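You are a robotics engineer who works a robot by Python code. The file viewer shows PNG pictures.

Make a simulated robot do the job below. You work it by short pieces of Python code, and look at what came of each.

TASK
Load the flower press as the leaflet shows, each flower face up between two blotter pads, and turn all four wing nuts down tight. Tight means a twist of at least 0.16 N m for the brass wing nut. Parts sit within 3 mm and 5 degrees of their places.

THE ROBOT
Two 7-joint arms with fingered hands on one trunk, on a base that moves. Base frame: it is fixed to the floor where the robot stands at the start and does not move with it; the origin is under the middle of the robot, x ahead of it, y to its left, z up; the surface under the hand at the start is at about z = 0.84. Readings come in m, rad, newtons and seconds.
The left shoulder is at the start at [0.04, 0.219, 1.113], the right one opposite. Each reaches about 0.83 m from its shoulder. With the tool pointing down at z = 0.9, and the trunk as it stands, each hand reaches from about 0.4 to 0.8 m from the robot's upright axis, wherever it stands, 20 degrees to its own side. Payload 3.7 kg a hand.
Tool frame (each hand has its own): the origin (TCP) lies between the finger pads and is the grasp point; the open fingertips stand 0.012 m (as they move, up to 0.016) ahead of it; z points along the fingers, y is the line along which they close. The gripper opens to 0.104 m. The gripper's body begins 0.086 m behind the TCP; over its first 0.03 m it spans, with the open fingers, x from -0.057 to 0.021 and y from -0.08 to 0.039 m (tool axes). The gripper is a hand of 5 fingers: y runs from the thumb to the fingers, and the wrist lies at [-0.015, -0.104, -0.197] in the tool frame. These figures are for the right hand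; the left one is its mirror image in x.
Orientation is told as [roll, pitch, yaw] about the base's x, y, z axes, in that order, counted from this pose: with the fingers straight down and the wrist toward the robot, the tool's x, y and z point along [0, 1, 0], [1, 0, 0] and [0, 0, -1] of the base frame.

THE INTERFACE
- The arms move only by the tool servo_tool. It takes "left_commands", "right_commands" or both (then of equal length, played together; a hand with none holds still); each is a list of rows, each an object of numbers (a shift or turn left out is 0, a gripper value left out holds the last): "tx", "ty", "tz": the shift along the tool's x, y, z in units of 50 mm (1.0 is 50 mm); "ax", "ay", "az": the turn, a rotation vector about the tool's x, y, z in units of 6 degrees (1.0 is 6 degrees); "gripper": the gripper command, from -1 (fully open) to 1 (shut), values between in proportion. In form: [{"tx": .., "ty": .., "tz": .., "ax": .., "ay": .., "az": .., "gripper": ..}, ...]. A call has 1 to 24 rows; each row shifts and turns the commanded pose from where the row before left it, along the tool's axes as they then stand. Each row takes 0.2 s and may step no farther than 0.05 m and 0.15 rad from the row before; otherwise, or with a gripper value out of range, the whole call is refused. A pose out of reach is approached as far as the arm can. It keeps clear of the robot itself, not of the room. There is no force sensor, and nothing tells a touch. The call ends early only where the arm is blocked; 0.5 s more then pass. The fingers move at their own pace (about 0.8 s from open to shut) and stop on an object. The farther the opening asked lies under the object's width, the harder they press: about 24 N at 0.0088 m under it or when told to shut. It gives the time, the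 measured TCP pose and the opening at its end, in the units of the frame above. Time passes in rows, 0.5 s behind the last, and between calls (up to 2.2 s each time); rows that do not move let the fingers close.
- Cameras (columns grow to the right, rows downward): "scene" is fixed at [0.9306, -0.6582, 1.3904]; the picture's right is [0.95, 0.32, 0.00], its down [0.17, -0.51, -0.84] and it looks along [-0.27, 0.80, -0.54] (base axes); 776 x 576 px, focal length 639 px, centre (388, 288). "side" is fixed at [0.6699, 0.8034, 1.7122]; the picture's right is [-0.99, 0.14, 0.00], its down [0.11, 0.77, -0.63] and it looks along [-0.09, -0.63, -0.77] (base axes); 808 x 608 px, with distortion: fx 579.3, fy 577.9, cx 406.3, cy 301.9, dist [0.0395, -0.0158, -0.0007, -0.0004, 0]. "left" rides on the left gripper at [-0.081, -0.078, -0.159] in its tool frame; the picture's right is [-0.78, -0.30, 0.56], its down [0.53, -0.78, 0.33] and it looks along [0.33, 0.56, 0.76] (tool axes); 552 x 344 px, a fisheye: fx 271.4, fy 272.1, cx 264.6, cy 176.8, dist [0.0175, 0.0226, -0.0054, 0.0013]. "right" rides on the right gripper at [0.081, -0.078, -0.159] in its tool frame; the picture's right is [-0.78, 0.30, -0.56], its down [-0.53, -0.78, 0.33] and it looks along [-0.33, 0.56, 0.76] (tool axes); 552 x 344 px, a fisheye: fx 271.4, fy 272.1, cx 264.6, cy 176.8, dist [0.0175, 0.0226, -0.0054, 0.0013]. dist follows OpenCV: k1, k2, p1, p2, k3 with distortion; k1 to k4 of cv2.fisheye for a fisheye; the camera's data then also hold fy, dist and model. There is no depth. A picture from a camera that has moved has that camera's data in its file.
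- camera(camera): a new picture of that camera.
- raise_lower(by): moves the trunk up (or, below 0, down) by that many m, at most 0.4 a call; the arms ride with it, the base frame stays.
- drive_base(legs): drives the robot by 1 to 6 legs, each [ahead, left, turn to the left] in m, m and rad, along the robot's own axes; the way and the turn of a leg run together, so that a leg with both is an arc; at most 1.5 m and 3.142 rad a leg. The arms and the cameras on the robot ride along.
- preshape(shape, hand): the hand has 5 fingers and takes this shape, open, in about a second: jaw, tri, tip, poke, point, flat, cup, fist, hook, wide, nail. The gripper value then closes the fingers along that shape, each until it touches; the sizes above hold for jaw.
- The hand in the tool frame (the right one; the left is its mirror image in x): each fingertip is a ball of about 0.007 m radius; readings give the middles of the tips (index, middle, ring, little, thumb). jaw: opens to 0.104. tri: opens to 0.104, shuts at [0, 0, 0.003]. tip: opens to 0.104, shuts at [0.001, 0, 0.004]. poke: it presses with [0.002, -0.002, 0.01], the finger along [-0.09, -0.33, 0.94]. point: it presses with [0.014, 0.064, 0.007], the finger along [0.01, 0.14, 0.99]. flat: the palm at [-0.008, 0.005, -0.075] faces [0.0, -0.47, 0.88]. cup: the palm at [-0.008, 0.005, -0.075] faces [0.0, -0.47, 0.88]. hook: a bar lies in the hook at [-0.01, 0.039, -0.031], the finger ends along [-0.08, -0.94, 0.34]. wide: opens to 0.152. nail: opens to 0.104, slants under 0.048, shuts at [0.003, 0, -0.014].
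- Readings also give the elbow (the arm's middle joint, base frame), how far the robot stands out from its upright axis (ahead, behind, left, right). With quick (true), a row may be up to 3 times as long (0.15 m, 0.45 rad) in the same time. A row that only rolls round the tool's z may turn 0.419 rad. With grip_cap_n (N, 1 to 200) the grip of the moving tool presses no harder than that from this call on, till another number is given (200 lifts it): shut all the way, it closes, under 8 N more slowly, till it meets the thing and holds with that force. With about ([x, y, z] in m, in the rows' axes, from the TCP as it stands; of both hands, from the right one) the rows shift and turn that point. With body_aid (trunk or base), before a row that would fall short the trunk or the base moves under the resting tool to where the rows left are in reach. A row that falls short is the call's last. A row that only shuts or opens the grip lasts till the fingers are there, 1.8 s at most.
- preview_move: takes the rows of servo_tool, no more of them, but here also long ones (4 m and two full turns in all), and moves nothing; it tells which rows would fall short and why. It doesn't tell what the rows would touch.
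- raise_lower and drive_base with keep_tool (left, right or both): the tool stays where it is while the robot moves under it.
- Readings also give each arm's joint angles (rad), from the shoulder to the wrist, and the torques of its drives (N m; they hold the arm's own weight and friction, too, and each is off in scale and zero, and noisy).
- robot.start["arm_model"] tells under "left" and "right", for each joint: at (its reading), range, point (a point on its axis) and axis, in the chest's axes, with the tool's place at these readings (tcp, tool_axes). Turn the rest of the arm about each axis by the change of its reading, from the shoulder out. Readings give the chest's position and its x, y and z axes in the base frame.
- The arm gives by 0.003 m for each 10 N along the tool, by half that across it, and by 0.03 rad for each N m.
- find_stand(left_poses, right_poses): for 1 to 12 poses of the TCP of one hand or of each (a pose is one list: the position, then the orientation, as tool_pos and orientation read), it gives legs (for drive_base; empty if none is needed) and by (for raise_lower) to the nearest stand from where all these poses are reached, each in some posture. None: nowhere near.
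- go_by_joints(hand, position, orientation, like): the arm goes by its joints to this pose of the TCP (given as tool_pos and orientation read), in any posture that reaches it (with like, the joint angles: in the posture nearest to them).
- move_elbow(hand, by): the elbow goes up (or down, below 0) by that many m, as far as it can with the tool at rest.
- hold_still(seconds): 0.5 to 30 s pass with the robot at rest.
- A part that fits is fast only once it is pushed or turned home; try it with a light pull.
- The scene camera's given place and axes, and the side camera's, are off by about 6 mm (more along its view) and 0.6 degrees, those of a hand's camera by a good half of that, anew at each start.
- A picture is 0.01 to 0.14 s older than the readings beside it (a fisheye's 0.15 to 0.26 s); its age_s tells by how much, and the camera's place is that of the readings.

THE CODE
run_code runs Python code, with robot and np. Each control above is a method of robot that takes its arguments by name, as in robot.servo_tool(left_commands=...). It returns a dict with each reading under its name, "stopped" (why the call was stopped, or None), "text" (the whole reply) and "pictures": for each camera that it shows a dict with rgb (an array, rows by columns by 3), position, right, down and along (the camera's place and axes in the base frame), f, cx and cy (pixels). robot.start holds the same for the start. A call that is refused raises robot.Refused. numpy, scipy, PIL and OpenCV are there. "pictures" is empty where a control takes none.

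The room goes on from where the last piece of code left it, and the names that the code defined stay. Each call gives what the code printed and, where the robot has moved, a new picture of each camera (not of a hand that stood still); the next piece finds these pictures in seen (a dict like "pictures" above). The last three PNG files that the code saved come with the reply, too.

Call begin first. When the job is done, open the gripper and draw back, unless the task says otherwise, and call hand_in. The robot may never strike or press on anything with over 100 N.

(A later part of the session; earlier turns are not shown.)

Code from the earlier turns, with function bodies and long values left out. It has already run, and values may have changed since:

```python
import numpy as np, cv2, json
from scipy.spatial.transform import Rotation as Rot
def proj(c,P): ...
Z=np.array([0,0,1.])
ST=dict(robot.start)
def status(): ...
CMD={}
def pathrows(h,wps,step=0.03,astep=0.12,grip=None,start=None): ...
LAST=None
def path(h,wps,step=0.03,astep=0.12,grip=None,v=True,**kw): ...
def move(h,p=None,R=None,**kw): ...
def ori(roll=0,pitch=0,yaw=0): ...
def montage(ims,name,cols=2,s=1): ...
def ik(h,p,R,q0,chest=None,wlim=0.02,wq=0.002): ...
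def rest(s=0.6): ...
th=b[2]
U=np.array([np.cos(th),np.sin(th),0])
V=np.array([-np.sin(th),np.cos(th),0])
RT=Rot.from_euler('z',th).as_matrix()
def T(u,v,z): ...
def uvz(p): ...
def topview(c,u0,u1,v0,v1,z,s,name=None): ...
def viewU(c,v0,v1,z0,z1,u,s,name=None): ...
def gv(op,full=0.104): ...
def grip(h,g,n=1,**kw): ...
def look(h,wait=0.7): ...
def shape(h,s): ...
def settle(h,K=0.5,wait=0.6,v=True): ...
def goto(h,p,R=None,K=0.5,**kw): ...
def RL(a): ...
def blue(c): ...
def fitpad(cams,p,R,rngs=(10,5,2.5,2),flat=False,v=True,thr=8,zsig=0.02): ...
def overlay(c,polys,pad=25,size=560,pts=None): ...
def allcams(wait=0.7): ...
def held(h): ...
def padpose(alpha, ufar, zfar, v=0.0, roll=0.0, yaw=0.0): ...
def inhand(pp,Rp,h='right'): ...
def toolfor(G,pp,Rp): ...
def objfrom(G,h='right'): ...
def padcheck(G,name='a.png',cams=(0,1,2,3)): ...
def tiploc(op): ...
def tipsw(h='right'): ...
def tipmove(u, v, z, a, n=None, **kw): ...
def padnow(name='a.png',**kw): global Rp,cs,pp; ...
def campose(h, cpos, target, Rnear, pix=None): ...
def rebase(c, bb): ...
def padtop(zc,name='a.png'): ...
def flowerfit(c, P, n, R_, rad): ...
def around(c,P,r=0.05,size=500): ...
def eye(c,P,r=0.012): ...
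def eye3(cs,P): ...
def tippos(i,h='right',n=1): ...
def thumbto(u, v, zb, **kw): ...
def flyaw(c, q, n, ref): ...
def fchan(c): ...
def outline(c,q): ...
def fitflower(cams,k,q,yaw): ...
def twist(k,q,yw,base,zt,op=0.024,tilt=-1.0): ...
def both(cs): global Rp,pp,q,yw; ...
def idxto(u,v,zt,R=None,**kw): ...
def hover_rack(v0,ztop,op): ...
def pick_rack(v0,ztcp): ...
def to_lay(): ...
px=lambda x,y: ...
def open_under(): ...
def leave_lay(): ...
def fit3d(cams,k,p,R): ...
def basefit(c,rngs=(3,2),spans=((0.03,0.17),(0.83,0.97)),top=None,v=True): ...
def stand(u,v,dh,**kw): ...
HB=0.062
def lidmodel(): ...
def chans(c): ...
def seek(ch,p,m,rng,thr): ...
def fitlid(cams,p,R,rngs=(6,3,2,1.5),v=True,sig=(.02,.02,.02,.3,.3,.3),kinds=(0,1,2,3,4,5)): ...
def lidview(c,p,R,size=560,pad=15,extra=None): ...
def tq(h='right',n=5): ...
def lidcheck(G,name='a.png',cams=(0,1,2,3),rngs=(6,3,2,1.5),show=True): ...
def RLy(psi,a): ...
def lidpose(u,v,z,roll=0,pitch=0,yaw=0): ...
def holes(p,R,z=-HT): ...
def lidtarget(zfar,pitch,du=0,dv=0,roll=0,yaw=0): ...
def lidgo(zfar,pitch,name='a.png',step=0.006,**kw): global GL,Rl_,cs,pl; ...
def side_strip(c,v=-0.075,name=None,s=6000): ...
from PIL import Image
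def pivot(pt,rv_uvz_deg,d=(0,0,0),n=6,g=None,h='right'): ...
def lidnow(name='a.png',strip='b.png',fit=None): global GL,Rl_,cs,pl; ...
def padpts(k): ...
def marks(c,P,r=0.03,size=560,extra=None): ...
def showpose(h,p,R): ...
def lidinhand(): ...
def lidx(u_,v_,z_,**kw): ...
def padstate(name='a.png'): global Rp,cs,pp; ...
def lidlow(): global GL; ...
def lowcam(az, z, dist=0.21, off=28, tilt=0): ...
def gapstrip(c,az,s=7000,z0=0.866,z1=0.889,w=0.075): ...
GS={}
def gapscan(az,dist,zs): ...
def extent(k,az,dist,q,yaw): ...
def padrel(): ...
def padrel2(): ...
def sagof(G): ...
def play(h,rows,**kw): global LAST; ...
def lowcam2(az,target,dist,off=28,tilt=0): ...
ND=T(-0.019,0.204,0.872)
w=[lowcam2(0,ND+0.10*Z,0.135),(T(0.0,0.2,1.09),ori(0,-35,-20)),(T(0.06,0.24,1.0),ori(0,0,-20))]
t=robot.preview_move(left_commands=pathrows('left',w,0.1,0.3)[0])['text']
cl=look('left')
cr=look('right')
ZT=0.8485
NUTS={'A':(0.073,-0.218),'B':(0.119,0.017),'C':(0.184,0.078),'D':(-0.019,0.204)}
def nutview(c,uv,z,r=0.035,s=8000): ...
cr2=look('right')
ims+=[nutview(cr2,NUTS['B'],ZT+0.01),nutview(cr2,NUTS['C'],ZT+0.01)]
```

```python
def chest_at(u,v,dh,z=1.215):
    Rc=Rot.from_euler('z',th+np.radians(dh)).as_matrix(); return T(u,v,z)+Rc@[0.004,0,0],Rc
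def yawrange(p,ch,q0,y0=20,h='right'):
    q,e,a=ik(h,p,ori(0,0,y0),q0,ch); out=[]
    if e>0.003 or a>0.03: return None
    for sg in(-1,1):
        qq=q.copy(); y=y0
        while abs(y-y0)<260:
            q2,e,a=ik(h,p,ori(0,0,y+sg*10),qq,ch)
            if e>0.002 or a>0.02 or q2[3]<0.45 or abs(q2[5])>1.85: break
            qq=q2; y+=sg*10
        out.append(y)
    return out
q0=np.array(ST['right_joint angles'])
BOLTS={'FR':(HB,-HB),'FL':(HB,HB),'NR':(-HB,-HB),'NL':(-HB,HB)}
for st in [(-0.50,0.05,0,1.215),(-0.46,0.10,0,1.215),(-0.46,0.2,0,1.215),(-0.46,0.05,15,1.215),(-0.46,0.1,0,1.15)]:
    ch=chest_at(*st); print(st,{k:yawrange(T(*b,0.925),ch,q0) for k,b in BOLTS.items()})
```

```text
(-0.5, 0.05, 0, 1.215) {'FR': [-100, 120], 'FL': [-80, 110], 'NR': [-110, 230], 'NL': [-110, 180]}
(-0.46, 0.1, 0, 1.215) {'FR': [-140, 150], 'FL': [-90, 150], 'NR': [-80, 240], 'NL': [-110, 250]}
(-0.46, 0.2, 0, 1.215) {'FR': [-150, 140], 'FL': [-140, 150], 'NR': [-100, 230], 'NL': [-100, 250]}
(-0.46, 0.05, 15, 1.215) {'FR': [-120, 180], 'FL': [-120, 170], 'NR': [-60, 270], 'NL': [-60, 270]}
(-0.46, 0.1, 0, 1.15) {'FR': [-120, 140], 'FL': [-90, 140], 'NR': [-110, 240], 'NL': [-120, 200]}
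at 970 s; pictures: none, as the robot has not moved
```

```python
NUTS={'A':(0.0694,-0.2205,31),'B':(0.1175,0.0097,57),'C':(0.184,0.0723,106.5),'D':(-0.0175,0.2057,96)}
WING=np.array([(0.008,0.003),(0.0135,0.0045),(0.020,0.0125),(0.020,0.020),(0.017,0.0213),(0.0135,0.0213),(0.0068,0.010)])
def nutpts(p,R):
    a=np.radians(np.arange(0,360,15)); c=np.c_[np.cos(a),np.sin(a),0*a]
    P=[c*0.0082+[0,0,0.010],c*0.0082,c[::2]*0.004+[0,0,0.010]]
    for sx in(-1,1):
        for sy in(-1,1): P.append(np.c_[sx*WING[:,0],np.full(7,sy*0.0021),WING[:,1]])
    return p+np.concatenate(P)@R.T
def nutR(deg): return RT@Rot.from_euler('z',np.radians(deg)).as_matrix()
def boltpts(b,z0=0.9047,z1=0.9145):
    a=np.radians(np.arange(0,360,30)); c=np.cos(a)[:,None]*U+np.sin(a)[:,None]*V; return np.concatenate([T(*b,z1)+c*0.0033,T(*b,z0)+c*0.004])
def zoom(c,P,r,sets=(),size=560):
    m=proj(c,P)[0]; hw=r/np.linalg.norm(np.array(P)-c['position'])*c['f']; s=size/(2*hw); x0,y0=m-hw
    im=cv2.warpAffine(np.ascontiguousarray(c['rgb']),np.array([[s,0,-x0*s],[0,s,-y0*s]]),(size,size),flags=cv2.INTER_CUBIC)
    for Q,col in zip(sets,[(0,0,255),(255,0,0),(0,255,255),(255,0,255)]):
        for q in (proj(c,Q)-[x0,y0])*s: cv2.circle(im,(int(round(q[0]*8)),int(round(q[1]*8))),11,col,-1,cv2.LINE_AA,3)
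    return im
def okrows(h,w):
    t=robot.preview_move(**{h+'_commands':pathrows(h,w,0.1,0.3)[0]})['text']
    if not t.startswith('every'): print(t[:300])
    return t.startswith('every')
move('left',T(-0.10,0.40,1.03),ori(0,0,-35),v=False)
u,v,a=NUTS['D']; Rg=ori(0,0,a-90)
w=[(T(0.05,0.1,1.0),Rg),(T(u,v,0.96),Rg)]
if okrows('right',w+[(T(u,v,0.861),Rg)]):
    path('right',w,v=False); settle('right'); cr=goto('right',T(u,v,0.89),Rg,step=0.02); cs=allcams(0)
    P=T(u,v,ZT); montage([zoom(c,P+0.015*Z,0.04,[nutpts(P,nutR(a))]) for c in cs],'a.png'); print(tipsw()); status()
```

```text
right est [-17.5 206.2 957.3] err uvz [-0.   0.5 -2.7] [-0.05  0.03  0.01]
right est [-16.6 205.7 889.7] err uvz [ 0.9 -0.  -0.3] [-0.11 -0.01 -0.05]
[[  3.7794 217.1381 884.9127]
 [  5.4674 199.1167 886.2233]
 [-22.0587 180.6816 946.1333]
 [-21.253  168.201  951.8406]
 [-40.1366 203.4866 886.8195]]
left [0.3129 0.2145 1.0302] [  0.1  -0.1 -11.3] op 0.0 poke q [ 1.532  1.607 -1.485  2.101  1.674 -0.967 -0.134] elb [-0.0824  0.2499  1.218 ]
right [0.471  0.0689 0.8896] [-0.1 -0.1 29.5] op 0.0282 tri q [ 1.206 -0.106 -1.567  1.368  0.565 -1.426  1.429] elb [ 0.4559 -0.2823  1.1036]
base [0.0875, -0.261, 0.408] chest [0.0889, -0.2572, 1.2159] t 978.3 stopped None
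at 978 s; pictures: scene, right, left, side, a.png
```

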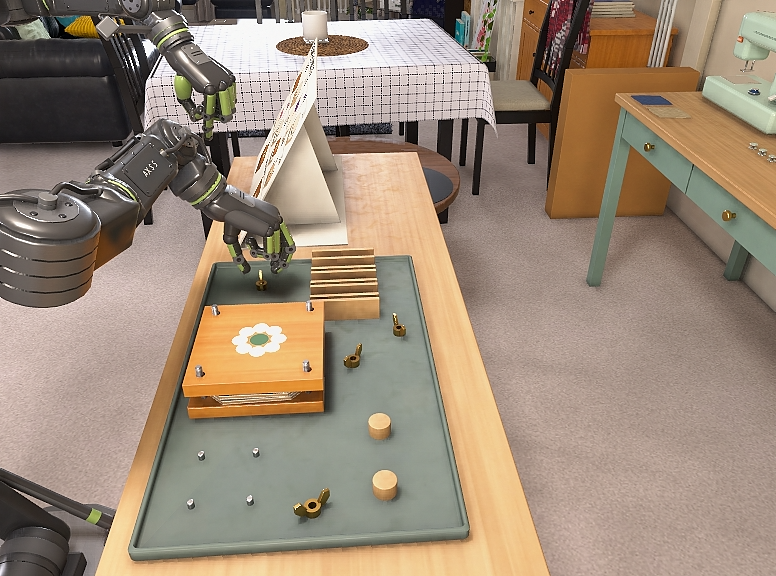

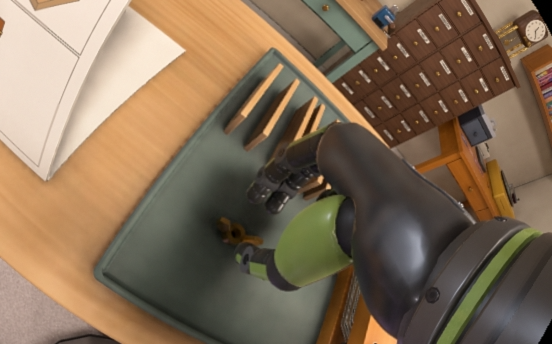

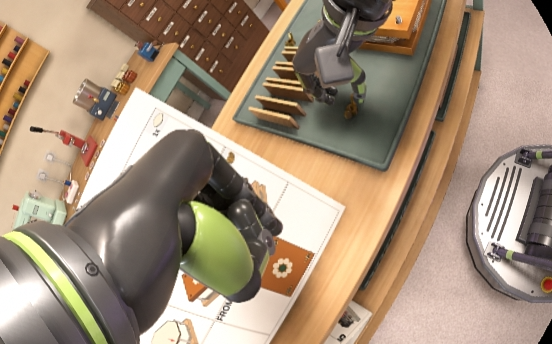

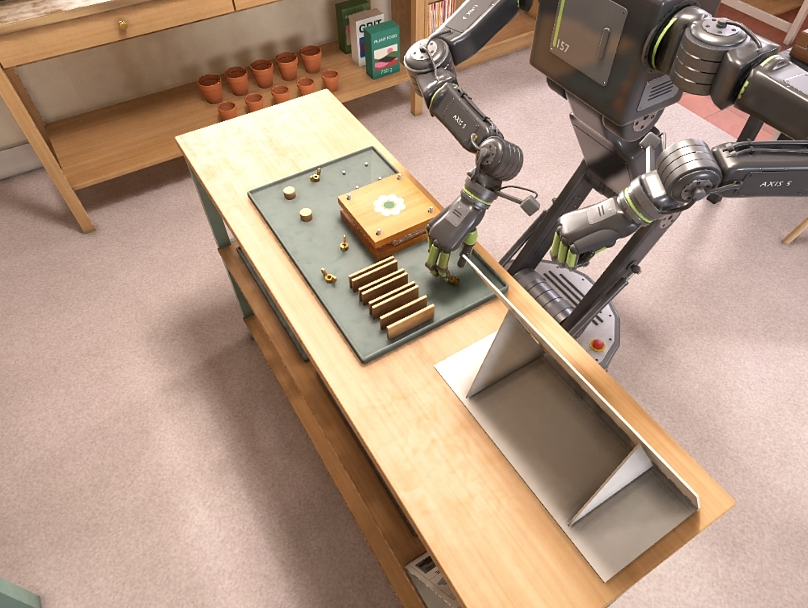

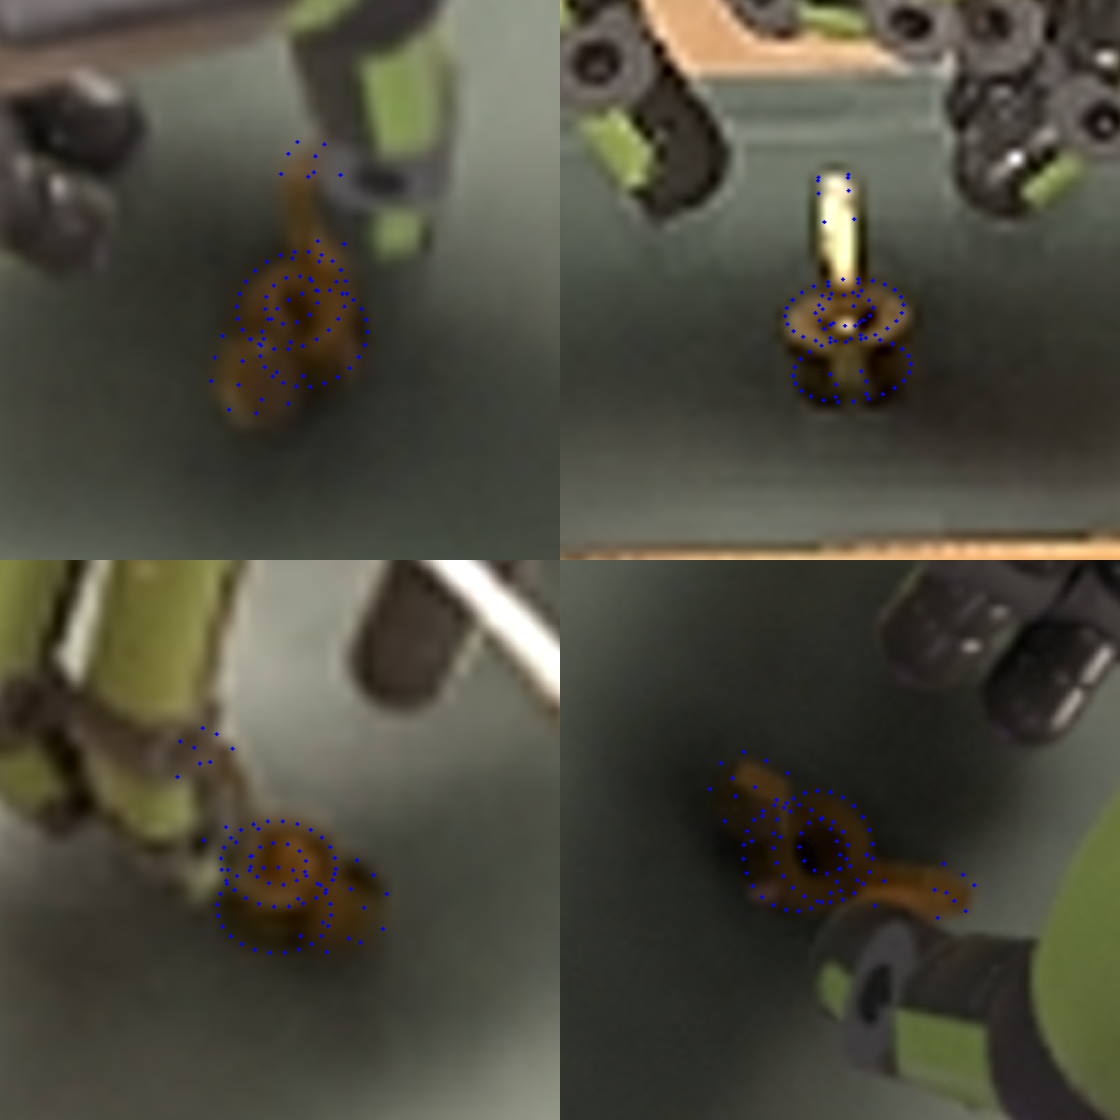

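```python
move('right',T(u,v,0.866),Rg,step=0.008,v=False); move('right',T(u,v,0.8605),Rg,step=0.003); c0_=look('right')
print((uvz(c0_['te'][0])*1e3).round(1))
grip('right',1,grip_cap_n=8); rest(0.8); print(ST['right_opening'],ST['right_fingertips'])
cs=allcams(); pt,Rt=cs[3]['te']; GN=(Rt.T@(P-pt),Rt.T@nutR(a)); print(GN[0]*1e3)
ims=[zoom(c,P+0.012*Z,0.03,[nutpts(P,nutR(a))]) for c in (cs[1],cs[3])]
move('right',T(u,v,0.90),Rg,step=0.008); cs=allcams(); pt,Rt=cs[3]['te']; Pn,Rn=pt+Rt@GN[0],Rt@GN[1]
ims+=[zoom(c,Pn+0.012*Z,0.03,[nutpts(Pn,Rn)]) for c in (cs[1],cs[3])]; montage(ims,'a.png'); print(ST['right_opening'],ST['right_fingertips'])
```

```text
right at [0.4704 0.0692 0.8607] err mm [0.6 0.2 0.2] deg [-0.13 -0.01 -0.17] op 0.0283
[-17.3 205.4 860.3]
opening 0.0152 [ 0.0098  0.0135  0.0041 -0.0088  0.0141  0.0036 -0.0244 -0.0074 -0.0562 -0.0369 -0.0079 -0.0619  0.0004 -0.0166  0.0034]
0.0071 [[0.0092, 0.0099, 0.0037], [-0.0077, 0.01, 0.0034], [-0.0252, -0.0066, -0.0577], [-0.0357, -0.0076, -0.0647], [-0.0002, -0.0134, 0.0026]]
[ 0.2283 -0.227  12.0096]
right at [0.4695 0.0679 0.8986] err mm [-0.3 -1.1 -1.4] deg [-0.02 -0.08 -0.05] op 0.0079
0.0079 [[0.0092, 0.0099, 0.0037], [-0.0082, 0.0096, 0.0034], [-0.0254, -0.0045, -0.0647], [-0.0367, -0.0058, -0.0709], [-0.0002, -0.0142, 0.0026]]
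at 985 s; pictures: scene, right, side, a.png
```

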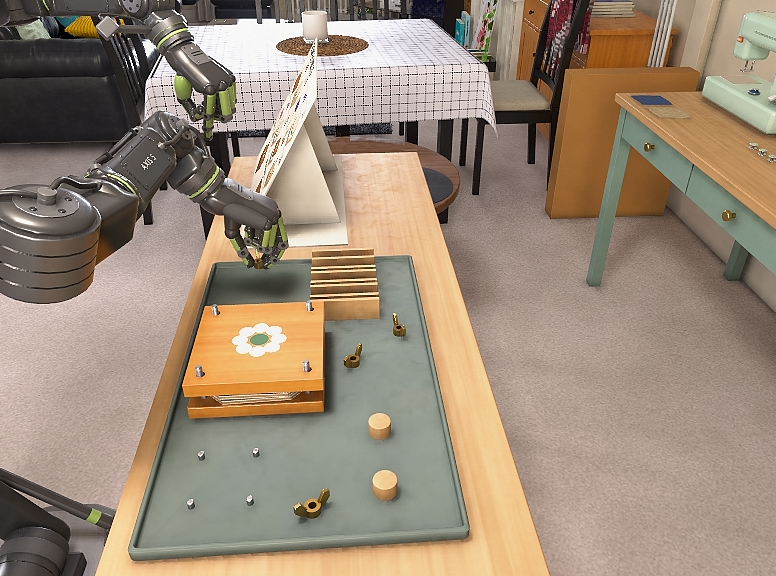

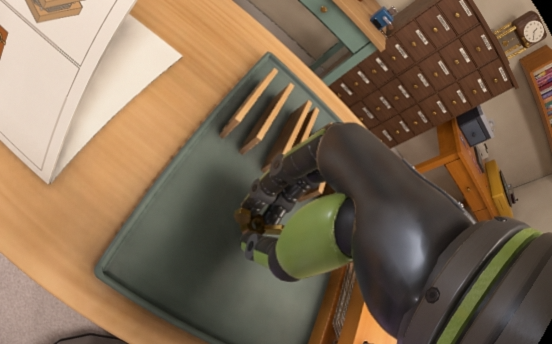

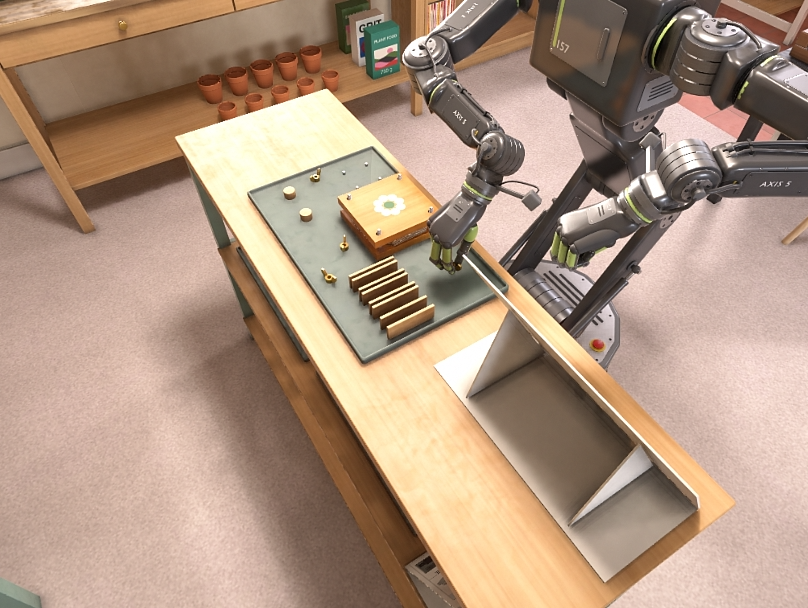

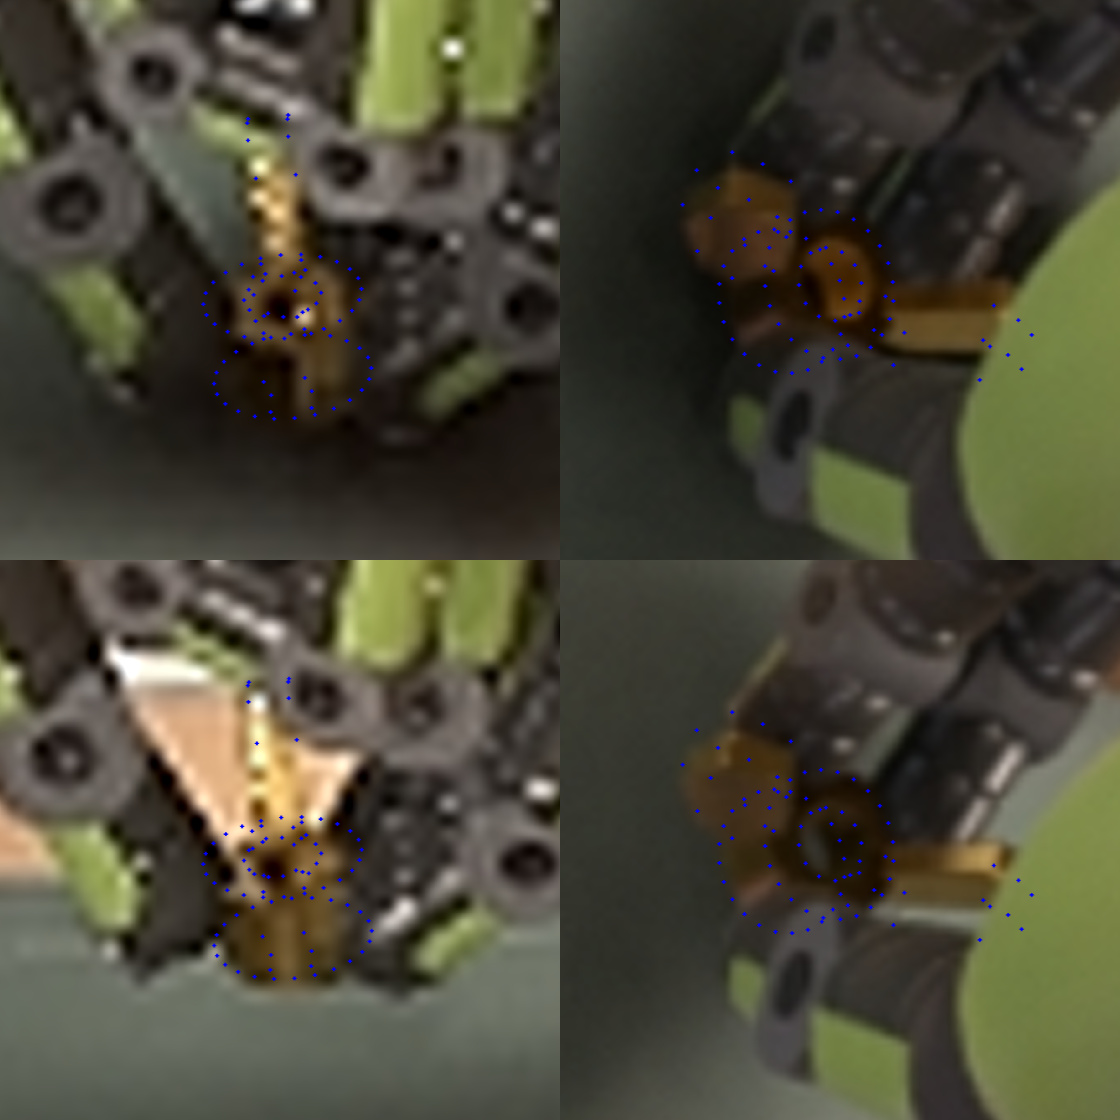

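```python
from scipy.optimize import minimize
_a=np.radians(np.arange(0,360,15)); _c=np.c_[np.cos(_a),np.sin(_a),0*_a]
PARTS=[np.concatenate([_c*0.0082,_c*0.0082+[0,0,0.010]])]+[np.concatenate([np.c_[sx*WING[:,0],np.full(7,sy*0.0021),WING[:,1]] for sy in(-1,1)]) for sx in(-1,1)]
def cropw(c,P,r=0.032,size=256):
    m=proj(c,P)[0]; hw=r/np.linalg.norm(np.array(P)-c['position'])*c['f']; s=size/(2*hw); o=m-hw
    im=cv2.warpAffine(np.ascontiguousarray(c['rgb']),np.array([[s,0,-o[0]*s],[0,s,-o[1]*s]]),(size,size),flags=cv2.INTER_CUBIC).astype(float)
    return im,o,s
def nutmask(c,o,s,p,R,size=256):
    m=np.zeros((size,size),np.uint8)
    for Q in PARTS:
        q=((proj(c,p+Q@R.T)-o)*s*16).astype(np.int32); cv2.fillConvexPoly(m,cv2.convexHull(q),255,cv2.LINE_AA,4)
    return m/255.
def brass(im):
    r,g,b=im[...,0],im[...,1],im[...,2]; k=(r-b)/(r+b+25)-0.8*np.clip((g-r)/(r+g+25),0,1)*6
    return np.clip((k-0.06)/0.16,0,1)
def fitnut(cams,p,R,like=brass,c0=0.4,sig=(.003,.003,.0015,.05,.05,.3),v=True,name=None):
    D=[(c,)+cropw(c,p+R@[0,0,0.011]) for c in cams]; Ls=[like(d[1])-c0 for d in D]; sig=np.array(sig)
    def PR(y): y=y*sig; return p+RT@y[:3],Rot.from_rotvec(RT@y[3:]).as_matrix()@R
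    def f(y):
        pp_,R_=PR(y); return -sum((nutmask(d[0],d[2],d[3],pp_,R_)*L_).sum() for d,L_ in zip(D,Ls))/100+0.5*(y**2).sum()
    best=minimize(f,np.zeros(6),method='Powell',options={'xtol':0.02,'ftol':1e-4})
    p1,R1=PR(best.x)
    if v: print('nut',(uvz(p1)*1e3).round(1),'rpy',np.degrees(Rot.from_matrix(RT.T@R1).as_euler('xyz')).round(1),'axis',(RT.T@R1[:,2]).round(3),'score',round(-best.fun,1))
    if name:
        montage([zoom(c,p1+R1@[0,0,0.011],0.03,[nutpts(p1,R1)]) for c in cams]+[cv2.resize(np.uint8(np.dstack([(L_+c0)*255,(L_+c0)*255,nutmask(d[0],d[2],d[3],p1,R1)*255])),(560,560)) for d,L_ in zip(D,Ls)],name,cols=len(cams))
    return p1,R1
import time; t_=time.time()
Pn2,Rn2=fitnut([cs[1],cs[3]],Pn,Rn,name='a.png'); print(time.time()-t_)
print(Rt.T@(Pn2-pt)*1e3)
```

```text
nut [-17.6 206.4 889.3] rpy [  1.5  -1.9 105.1] axis [ 0.034 -0.024  0.999] score 63.5
1.1442010402679443
[ 1.075  -0.1053 11.5118]
at 985 s; pictures: a.png
```

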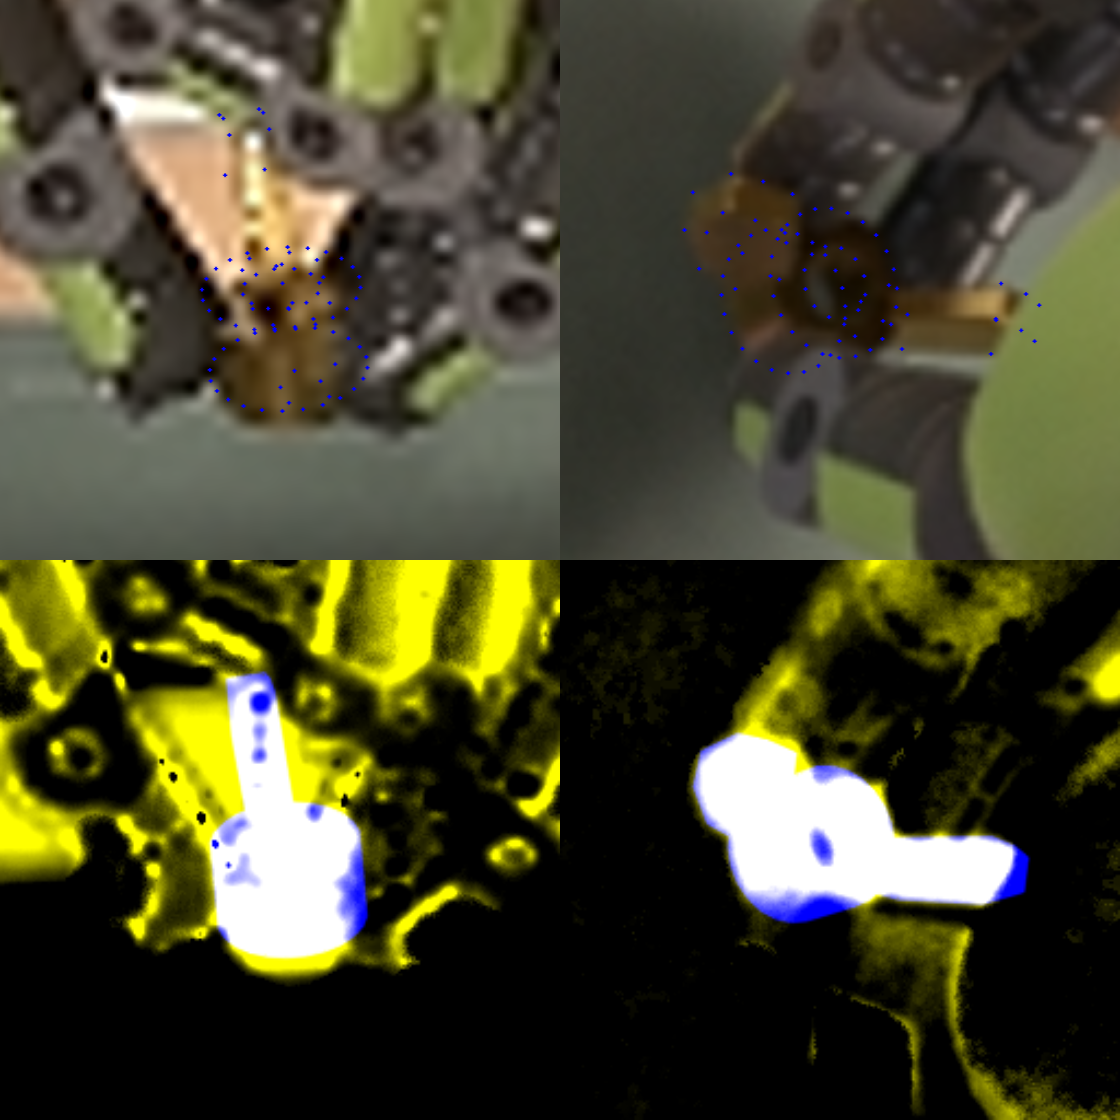

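```python
GN=(np.array([0.0011,-0.0003,0.0122]),Rt.T@nutR(103))
path('right',[(T(u,v,0.97),Rg),(T(-HB,-HB,0.97),ori(0,0,20))],step=0.025,v=False)
move('left',T(0.0,0.20,1.02),ori(0,0,-40),v=False)
def turnlim(h='right'):
    return [l for l in LAST['text'].split('\n') if 'allow a turn' in l]
move('right',T(-HB,-HB,0.945),ori(0,0,20)); print(turnlim())
def rollrows(deg,dz=0,step=20):
    n=int(np.ceil(abs(deg)/step)); return [{'az':deg/n/6,'tz':dz/n/0.05} for k in range(n)]
for d in(-200,130):
    print(robot.preview_move(right_commands=rollrows(d,step=10)[:24])['text'][:260])
status()
```

```text
right at [ 0.538  -0.1948  0.9444] err mm [ 2.2 -0.6 -0.6] deg [-0.16 -0.08  0.21] op 0.0079
["right joints allow a turn about the tool's z of: [1.92, -3.84]"]
every row is in reach
right fingertips at the last pose, as now bent (base frame): [[0.54, -0.207, 0.941], [0.524, -0.199, 0.941], [0.516, -0.179, 1.01], [0.506, -0.173, 1.016], [0.542, -0.183, 0.942]]
every row is in reach
right fingertips at the last pose, as now bent (base frame): [[0.546, -0.204, 0.941], [0.528, -0.205, 0.941], [0.511, -0.191, 1.01], [0.499, -0.191, 1.016], [0.535, -0.182, 0.942]]
left [0.4862 0.0696 1.021 ] [ -0.2  -0.1 -16.3] op 0.0 poke q [ 1.559  0.923 -1.545  1.918  1.349 -0.972  0.37 ] elb [0.1346 0.2613 1.2135]
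right [ 0.538  -0.1948  0.9444] [-0.2  0.1 43.7] op 0.0079 tri q [ 1.244  0.853 -1.466  2.187  0.759 -1.23   1.061] elb [ 0.4942 -0.5716  1.1458]
base [0.0875, -0.261, 0.408] chest [0.0905, -0.2609, 1.2157] t 992.3 stopped None
at 992 s; pictures: scene, right, left, side
```

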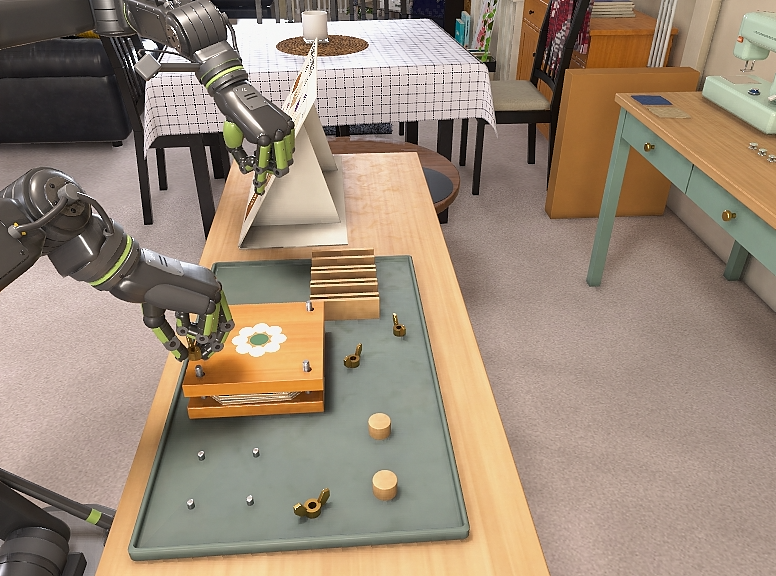

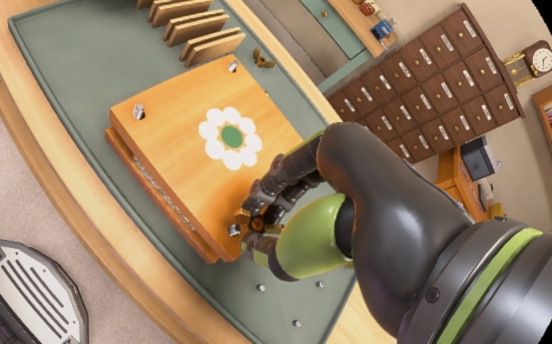

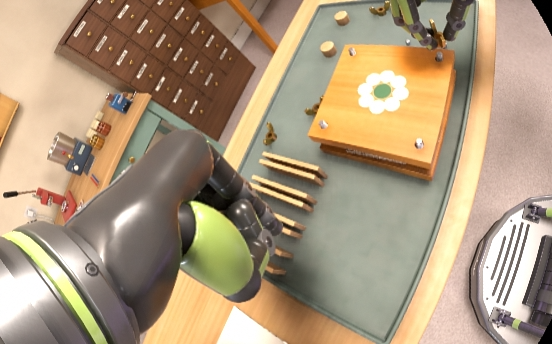

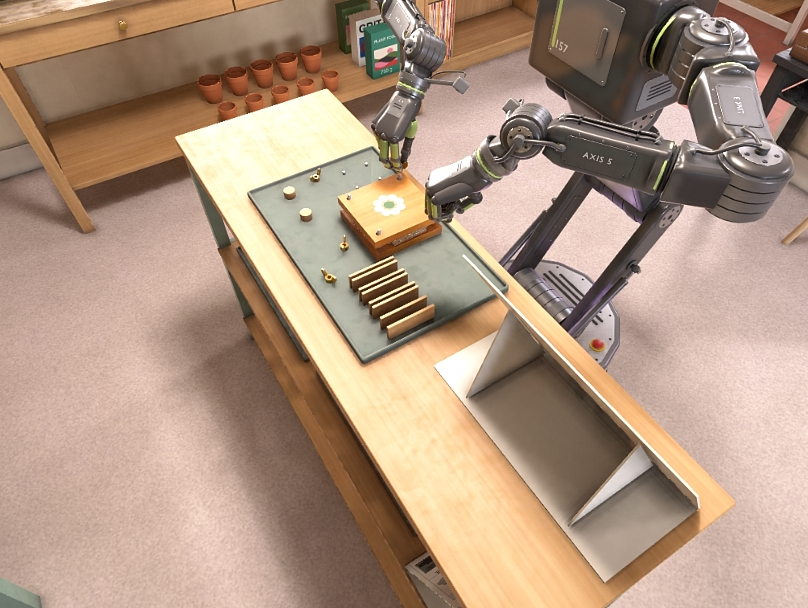

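```python
BP={k:np.array(b)+[0.0003,0] for k,b in BOLTS.items()}
def nutto(b,zb,yaw,settle_=False,**kw):
    R=ori(0,0,yaw); p=T(*b,zb)-R@GN[0]
    return goto('right',p,R,**kw) if settle_ else move('right',p,R,v=False,**kw)
def nutcheck(b,name='a.png',r=0.022):
    global cs
    cs=allcams(); pt,Rt=cs[3]['te']; Pn,Rn=pt+Rt@GN[0],Rt@GN[1]
    print('nut base by arm',(uvz(Pn)*1e3).round(1),'cmd',(uvz(CMD['right'][0]+CMD['right'][1]@GN[0])*1e3).round(1),'op',ST['right_opening'])
    montage([zoom(c,T(*b,0.917),r,[nutpts(Pn,Rn),boltpts(b)]) for c in cs],name)
cb=allcams(); montage([zoom(c,T(*BP['NR'],0.912),0.015,[[T(0,0,0)],boltpts(BP['NR'])]) for c in cb],'b.png')
move('left',T(0.0,0.17,0.99),ori(0,-10,-55),v=False)
nutto(BP['NR'],0.93,100); nutto(BP['NR'],0.925,180); nutto(BP['NR'],0.9185,180,True,step=0.004)
nutcheck(BP['NR']); status()
```

```text
right est [-61.4 -60.9 931. ] err uvz [0.6 0.  0.3] [ 0.15 -0.22  0.02]
nut base by arm [-61.1 -62.  918.8] cmd [-61.5 -62.  918.6] op 0.0064
left [0.4988 0.0443 0.9903] [  0.2 -10.  -31.5] op 0.0 poke q [ 1.431  0.941 -1.543  1.888  1.468 -0.693 -0.009] elb [0.127  0.2589 1.1853]
right [ 0.5351 -0.1925  0.9311] [  -0.2    0.2 -156.5] op 0.0064 tri q [ 1.442  0.363 -1.632  1.246  1.991 -1.833 -2.222] elb [ 0.523  -0.4113  1.1742]
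base [0.0875, -0.261, 0.408] chest [0.091, -0.2574, 1.2118] t 1003.8 stopped None
at 1004 s; pictures: scene, right, left, side, b.png, a.png
```

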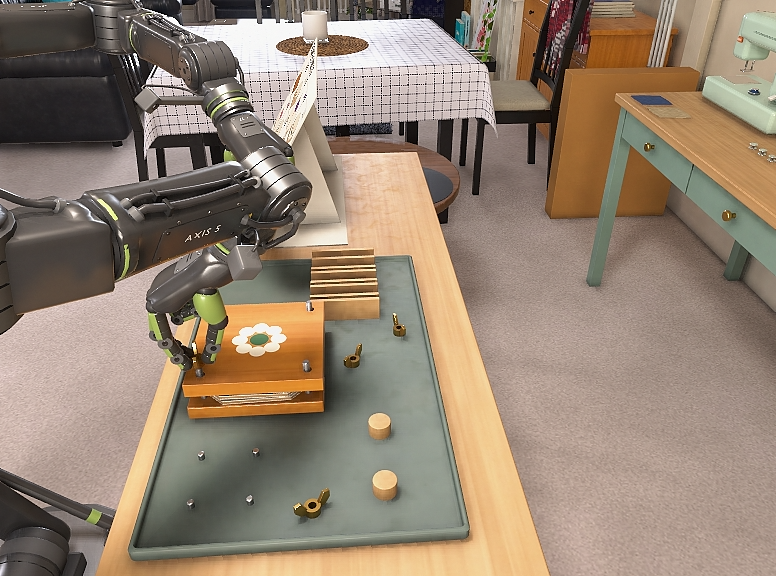

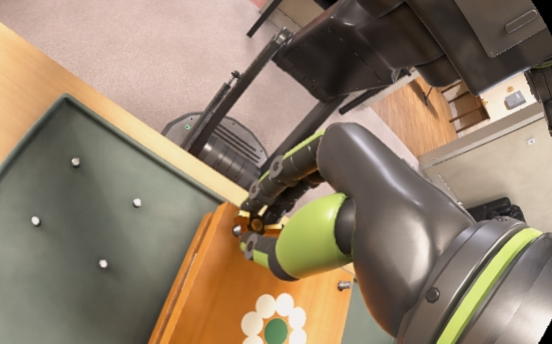

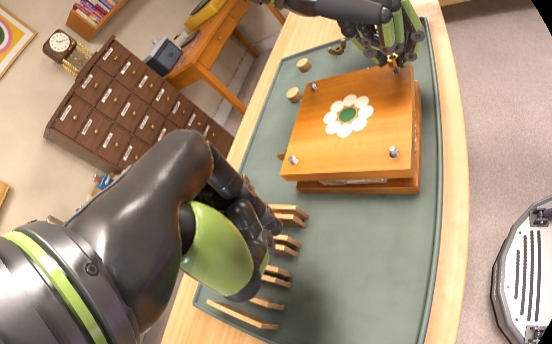

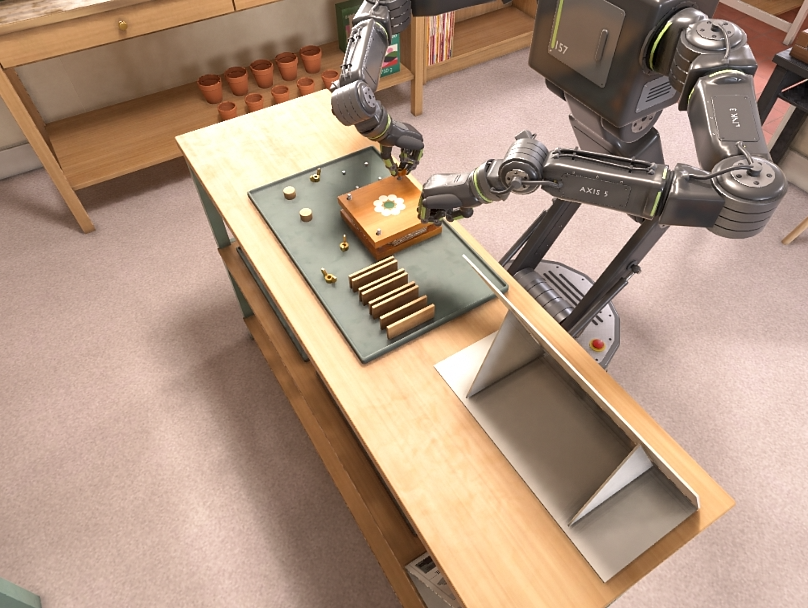

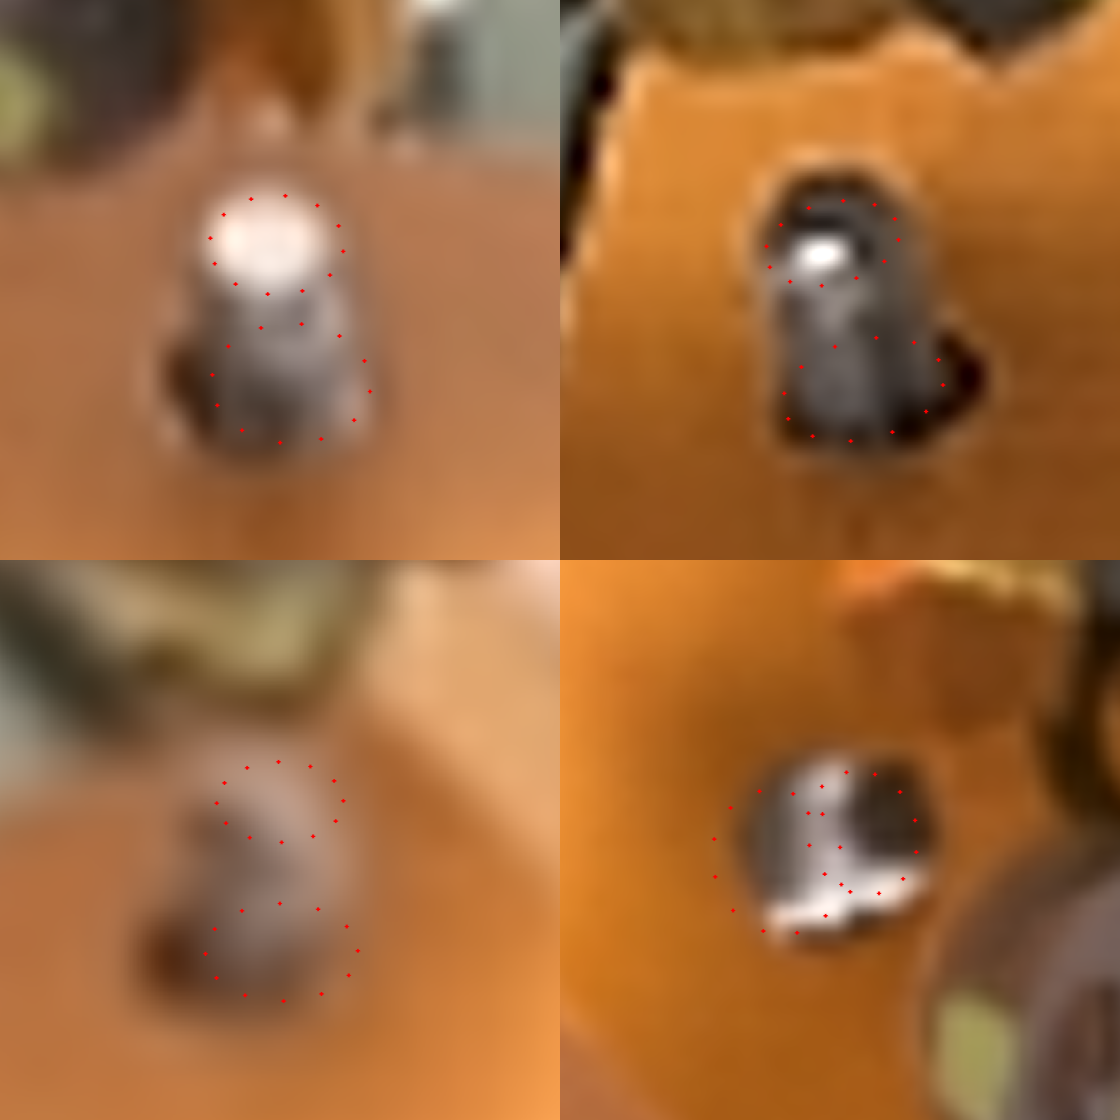

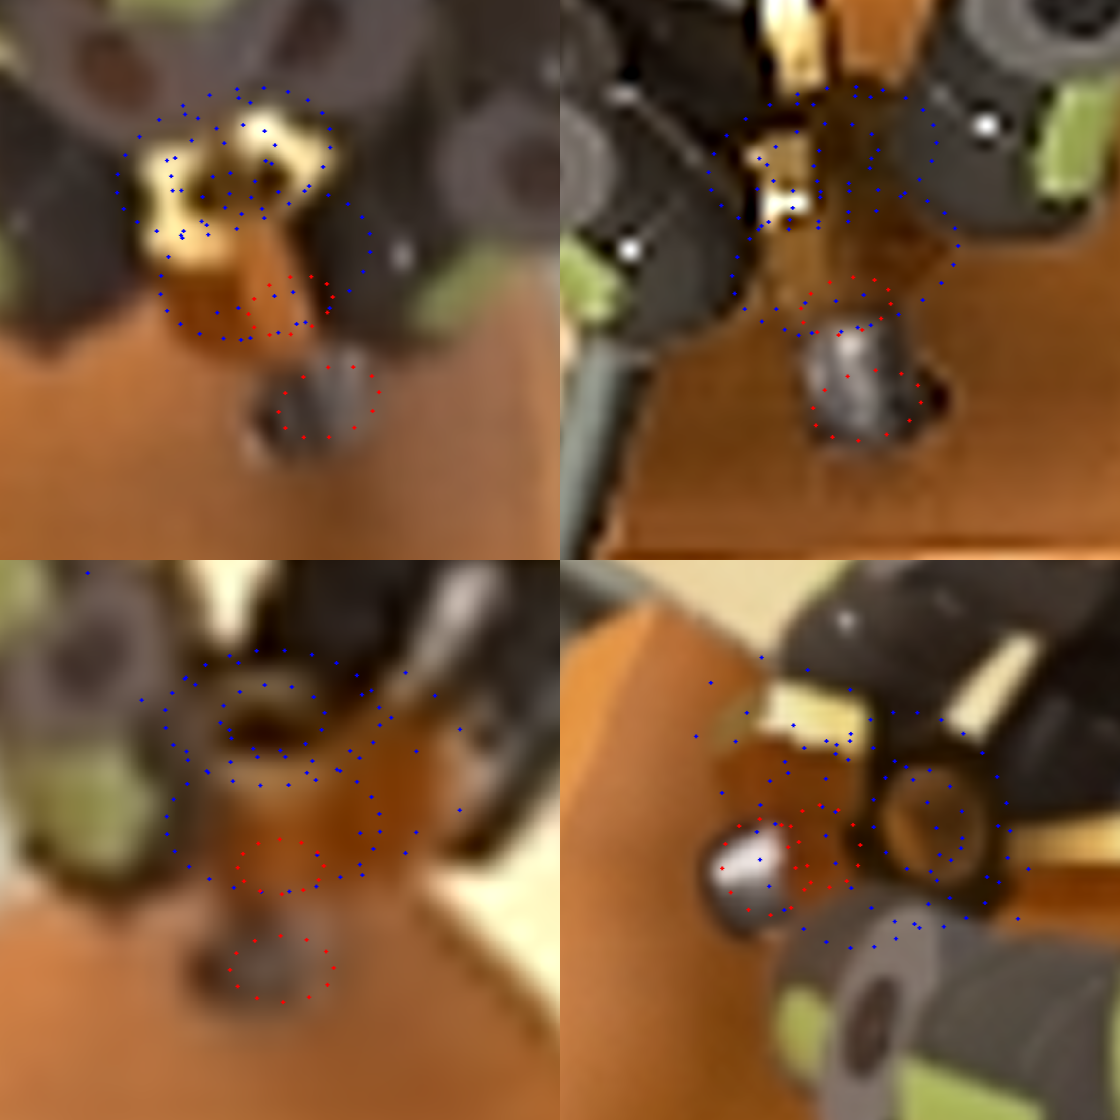

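```python
GN=(np.array([-0.0003,0.0008,0.0122]),GN[1])
nutto(BP['NR'],0.916,180,step=0.002)
nutcheck(BP['NR'])
```

```text
nut base by arm [-61.7 -61.9 915.8] cmd [-61.7 -62.  916. ] op 0.0064
at 1005 s; pictures: scene, side, a.png
```

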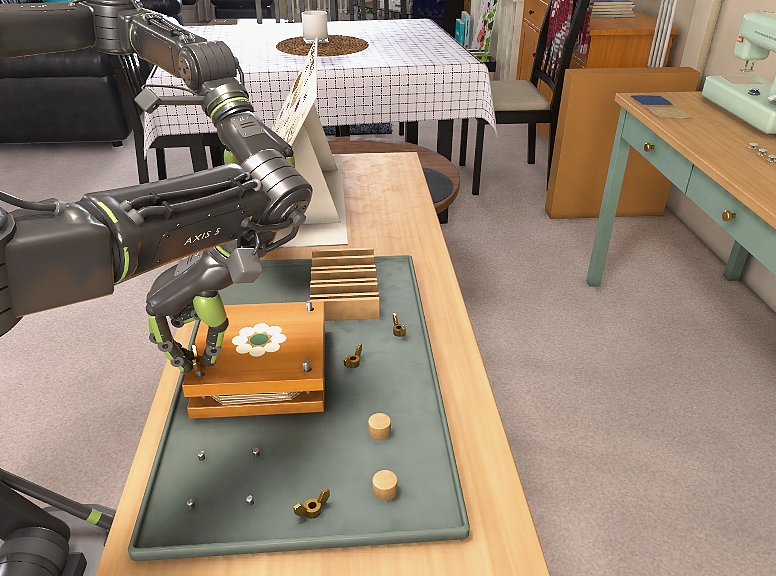

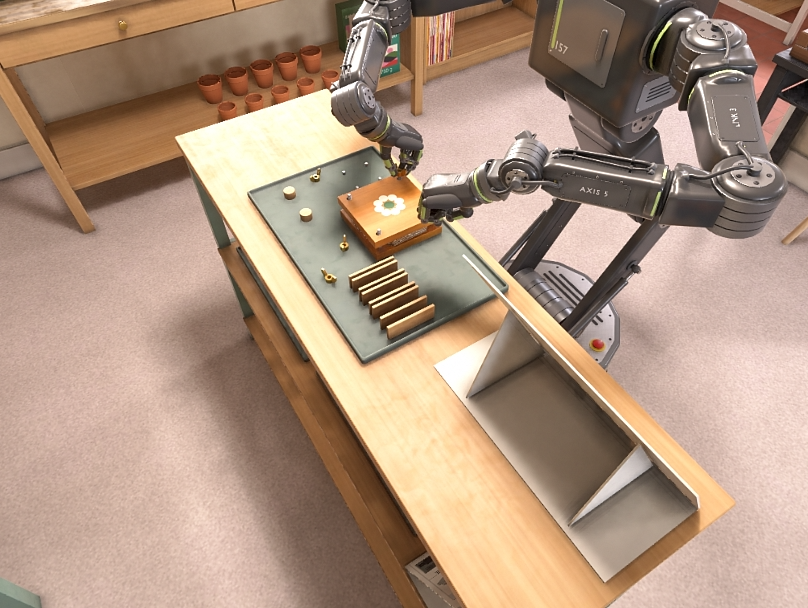

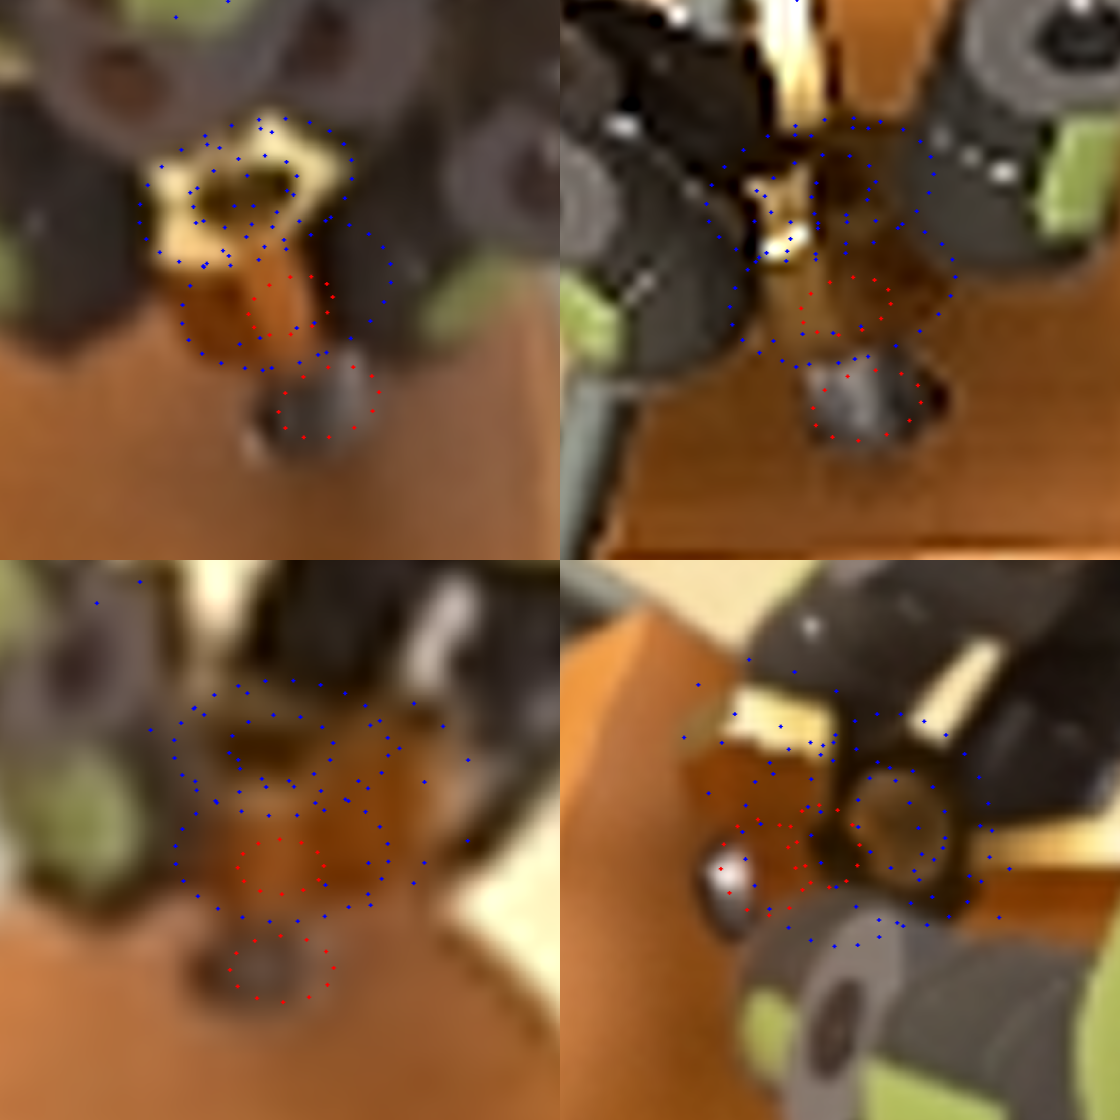

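```python
nutto(BP['NR'],0.9122,180,step=0.001)
nutcheck(BP['NR']); print(ST['right_fingertips'],ST['right_joint torques'])
```

```text
nut base by arm [-61.6 -62.1 911.5] cmd [-61.7 -62.  912.2] op 0.0062
[[0.0085, 0.009, 0.0049], [-0.0082, 0.0096, 0.0034], [-0.0247, -0.004, -0.065], [-0.0369, -0.0052, -0.0702], [-0.0005, -0.0132, 0.0025]] [17.98, 0.52, 5.05, 0.85, 0.58, -0.71, 0.05]
at 1007 s; pictures: scene, right, side, a.png
```

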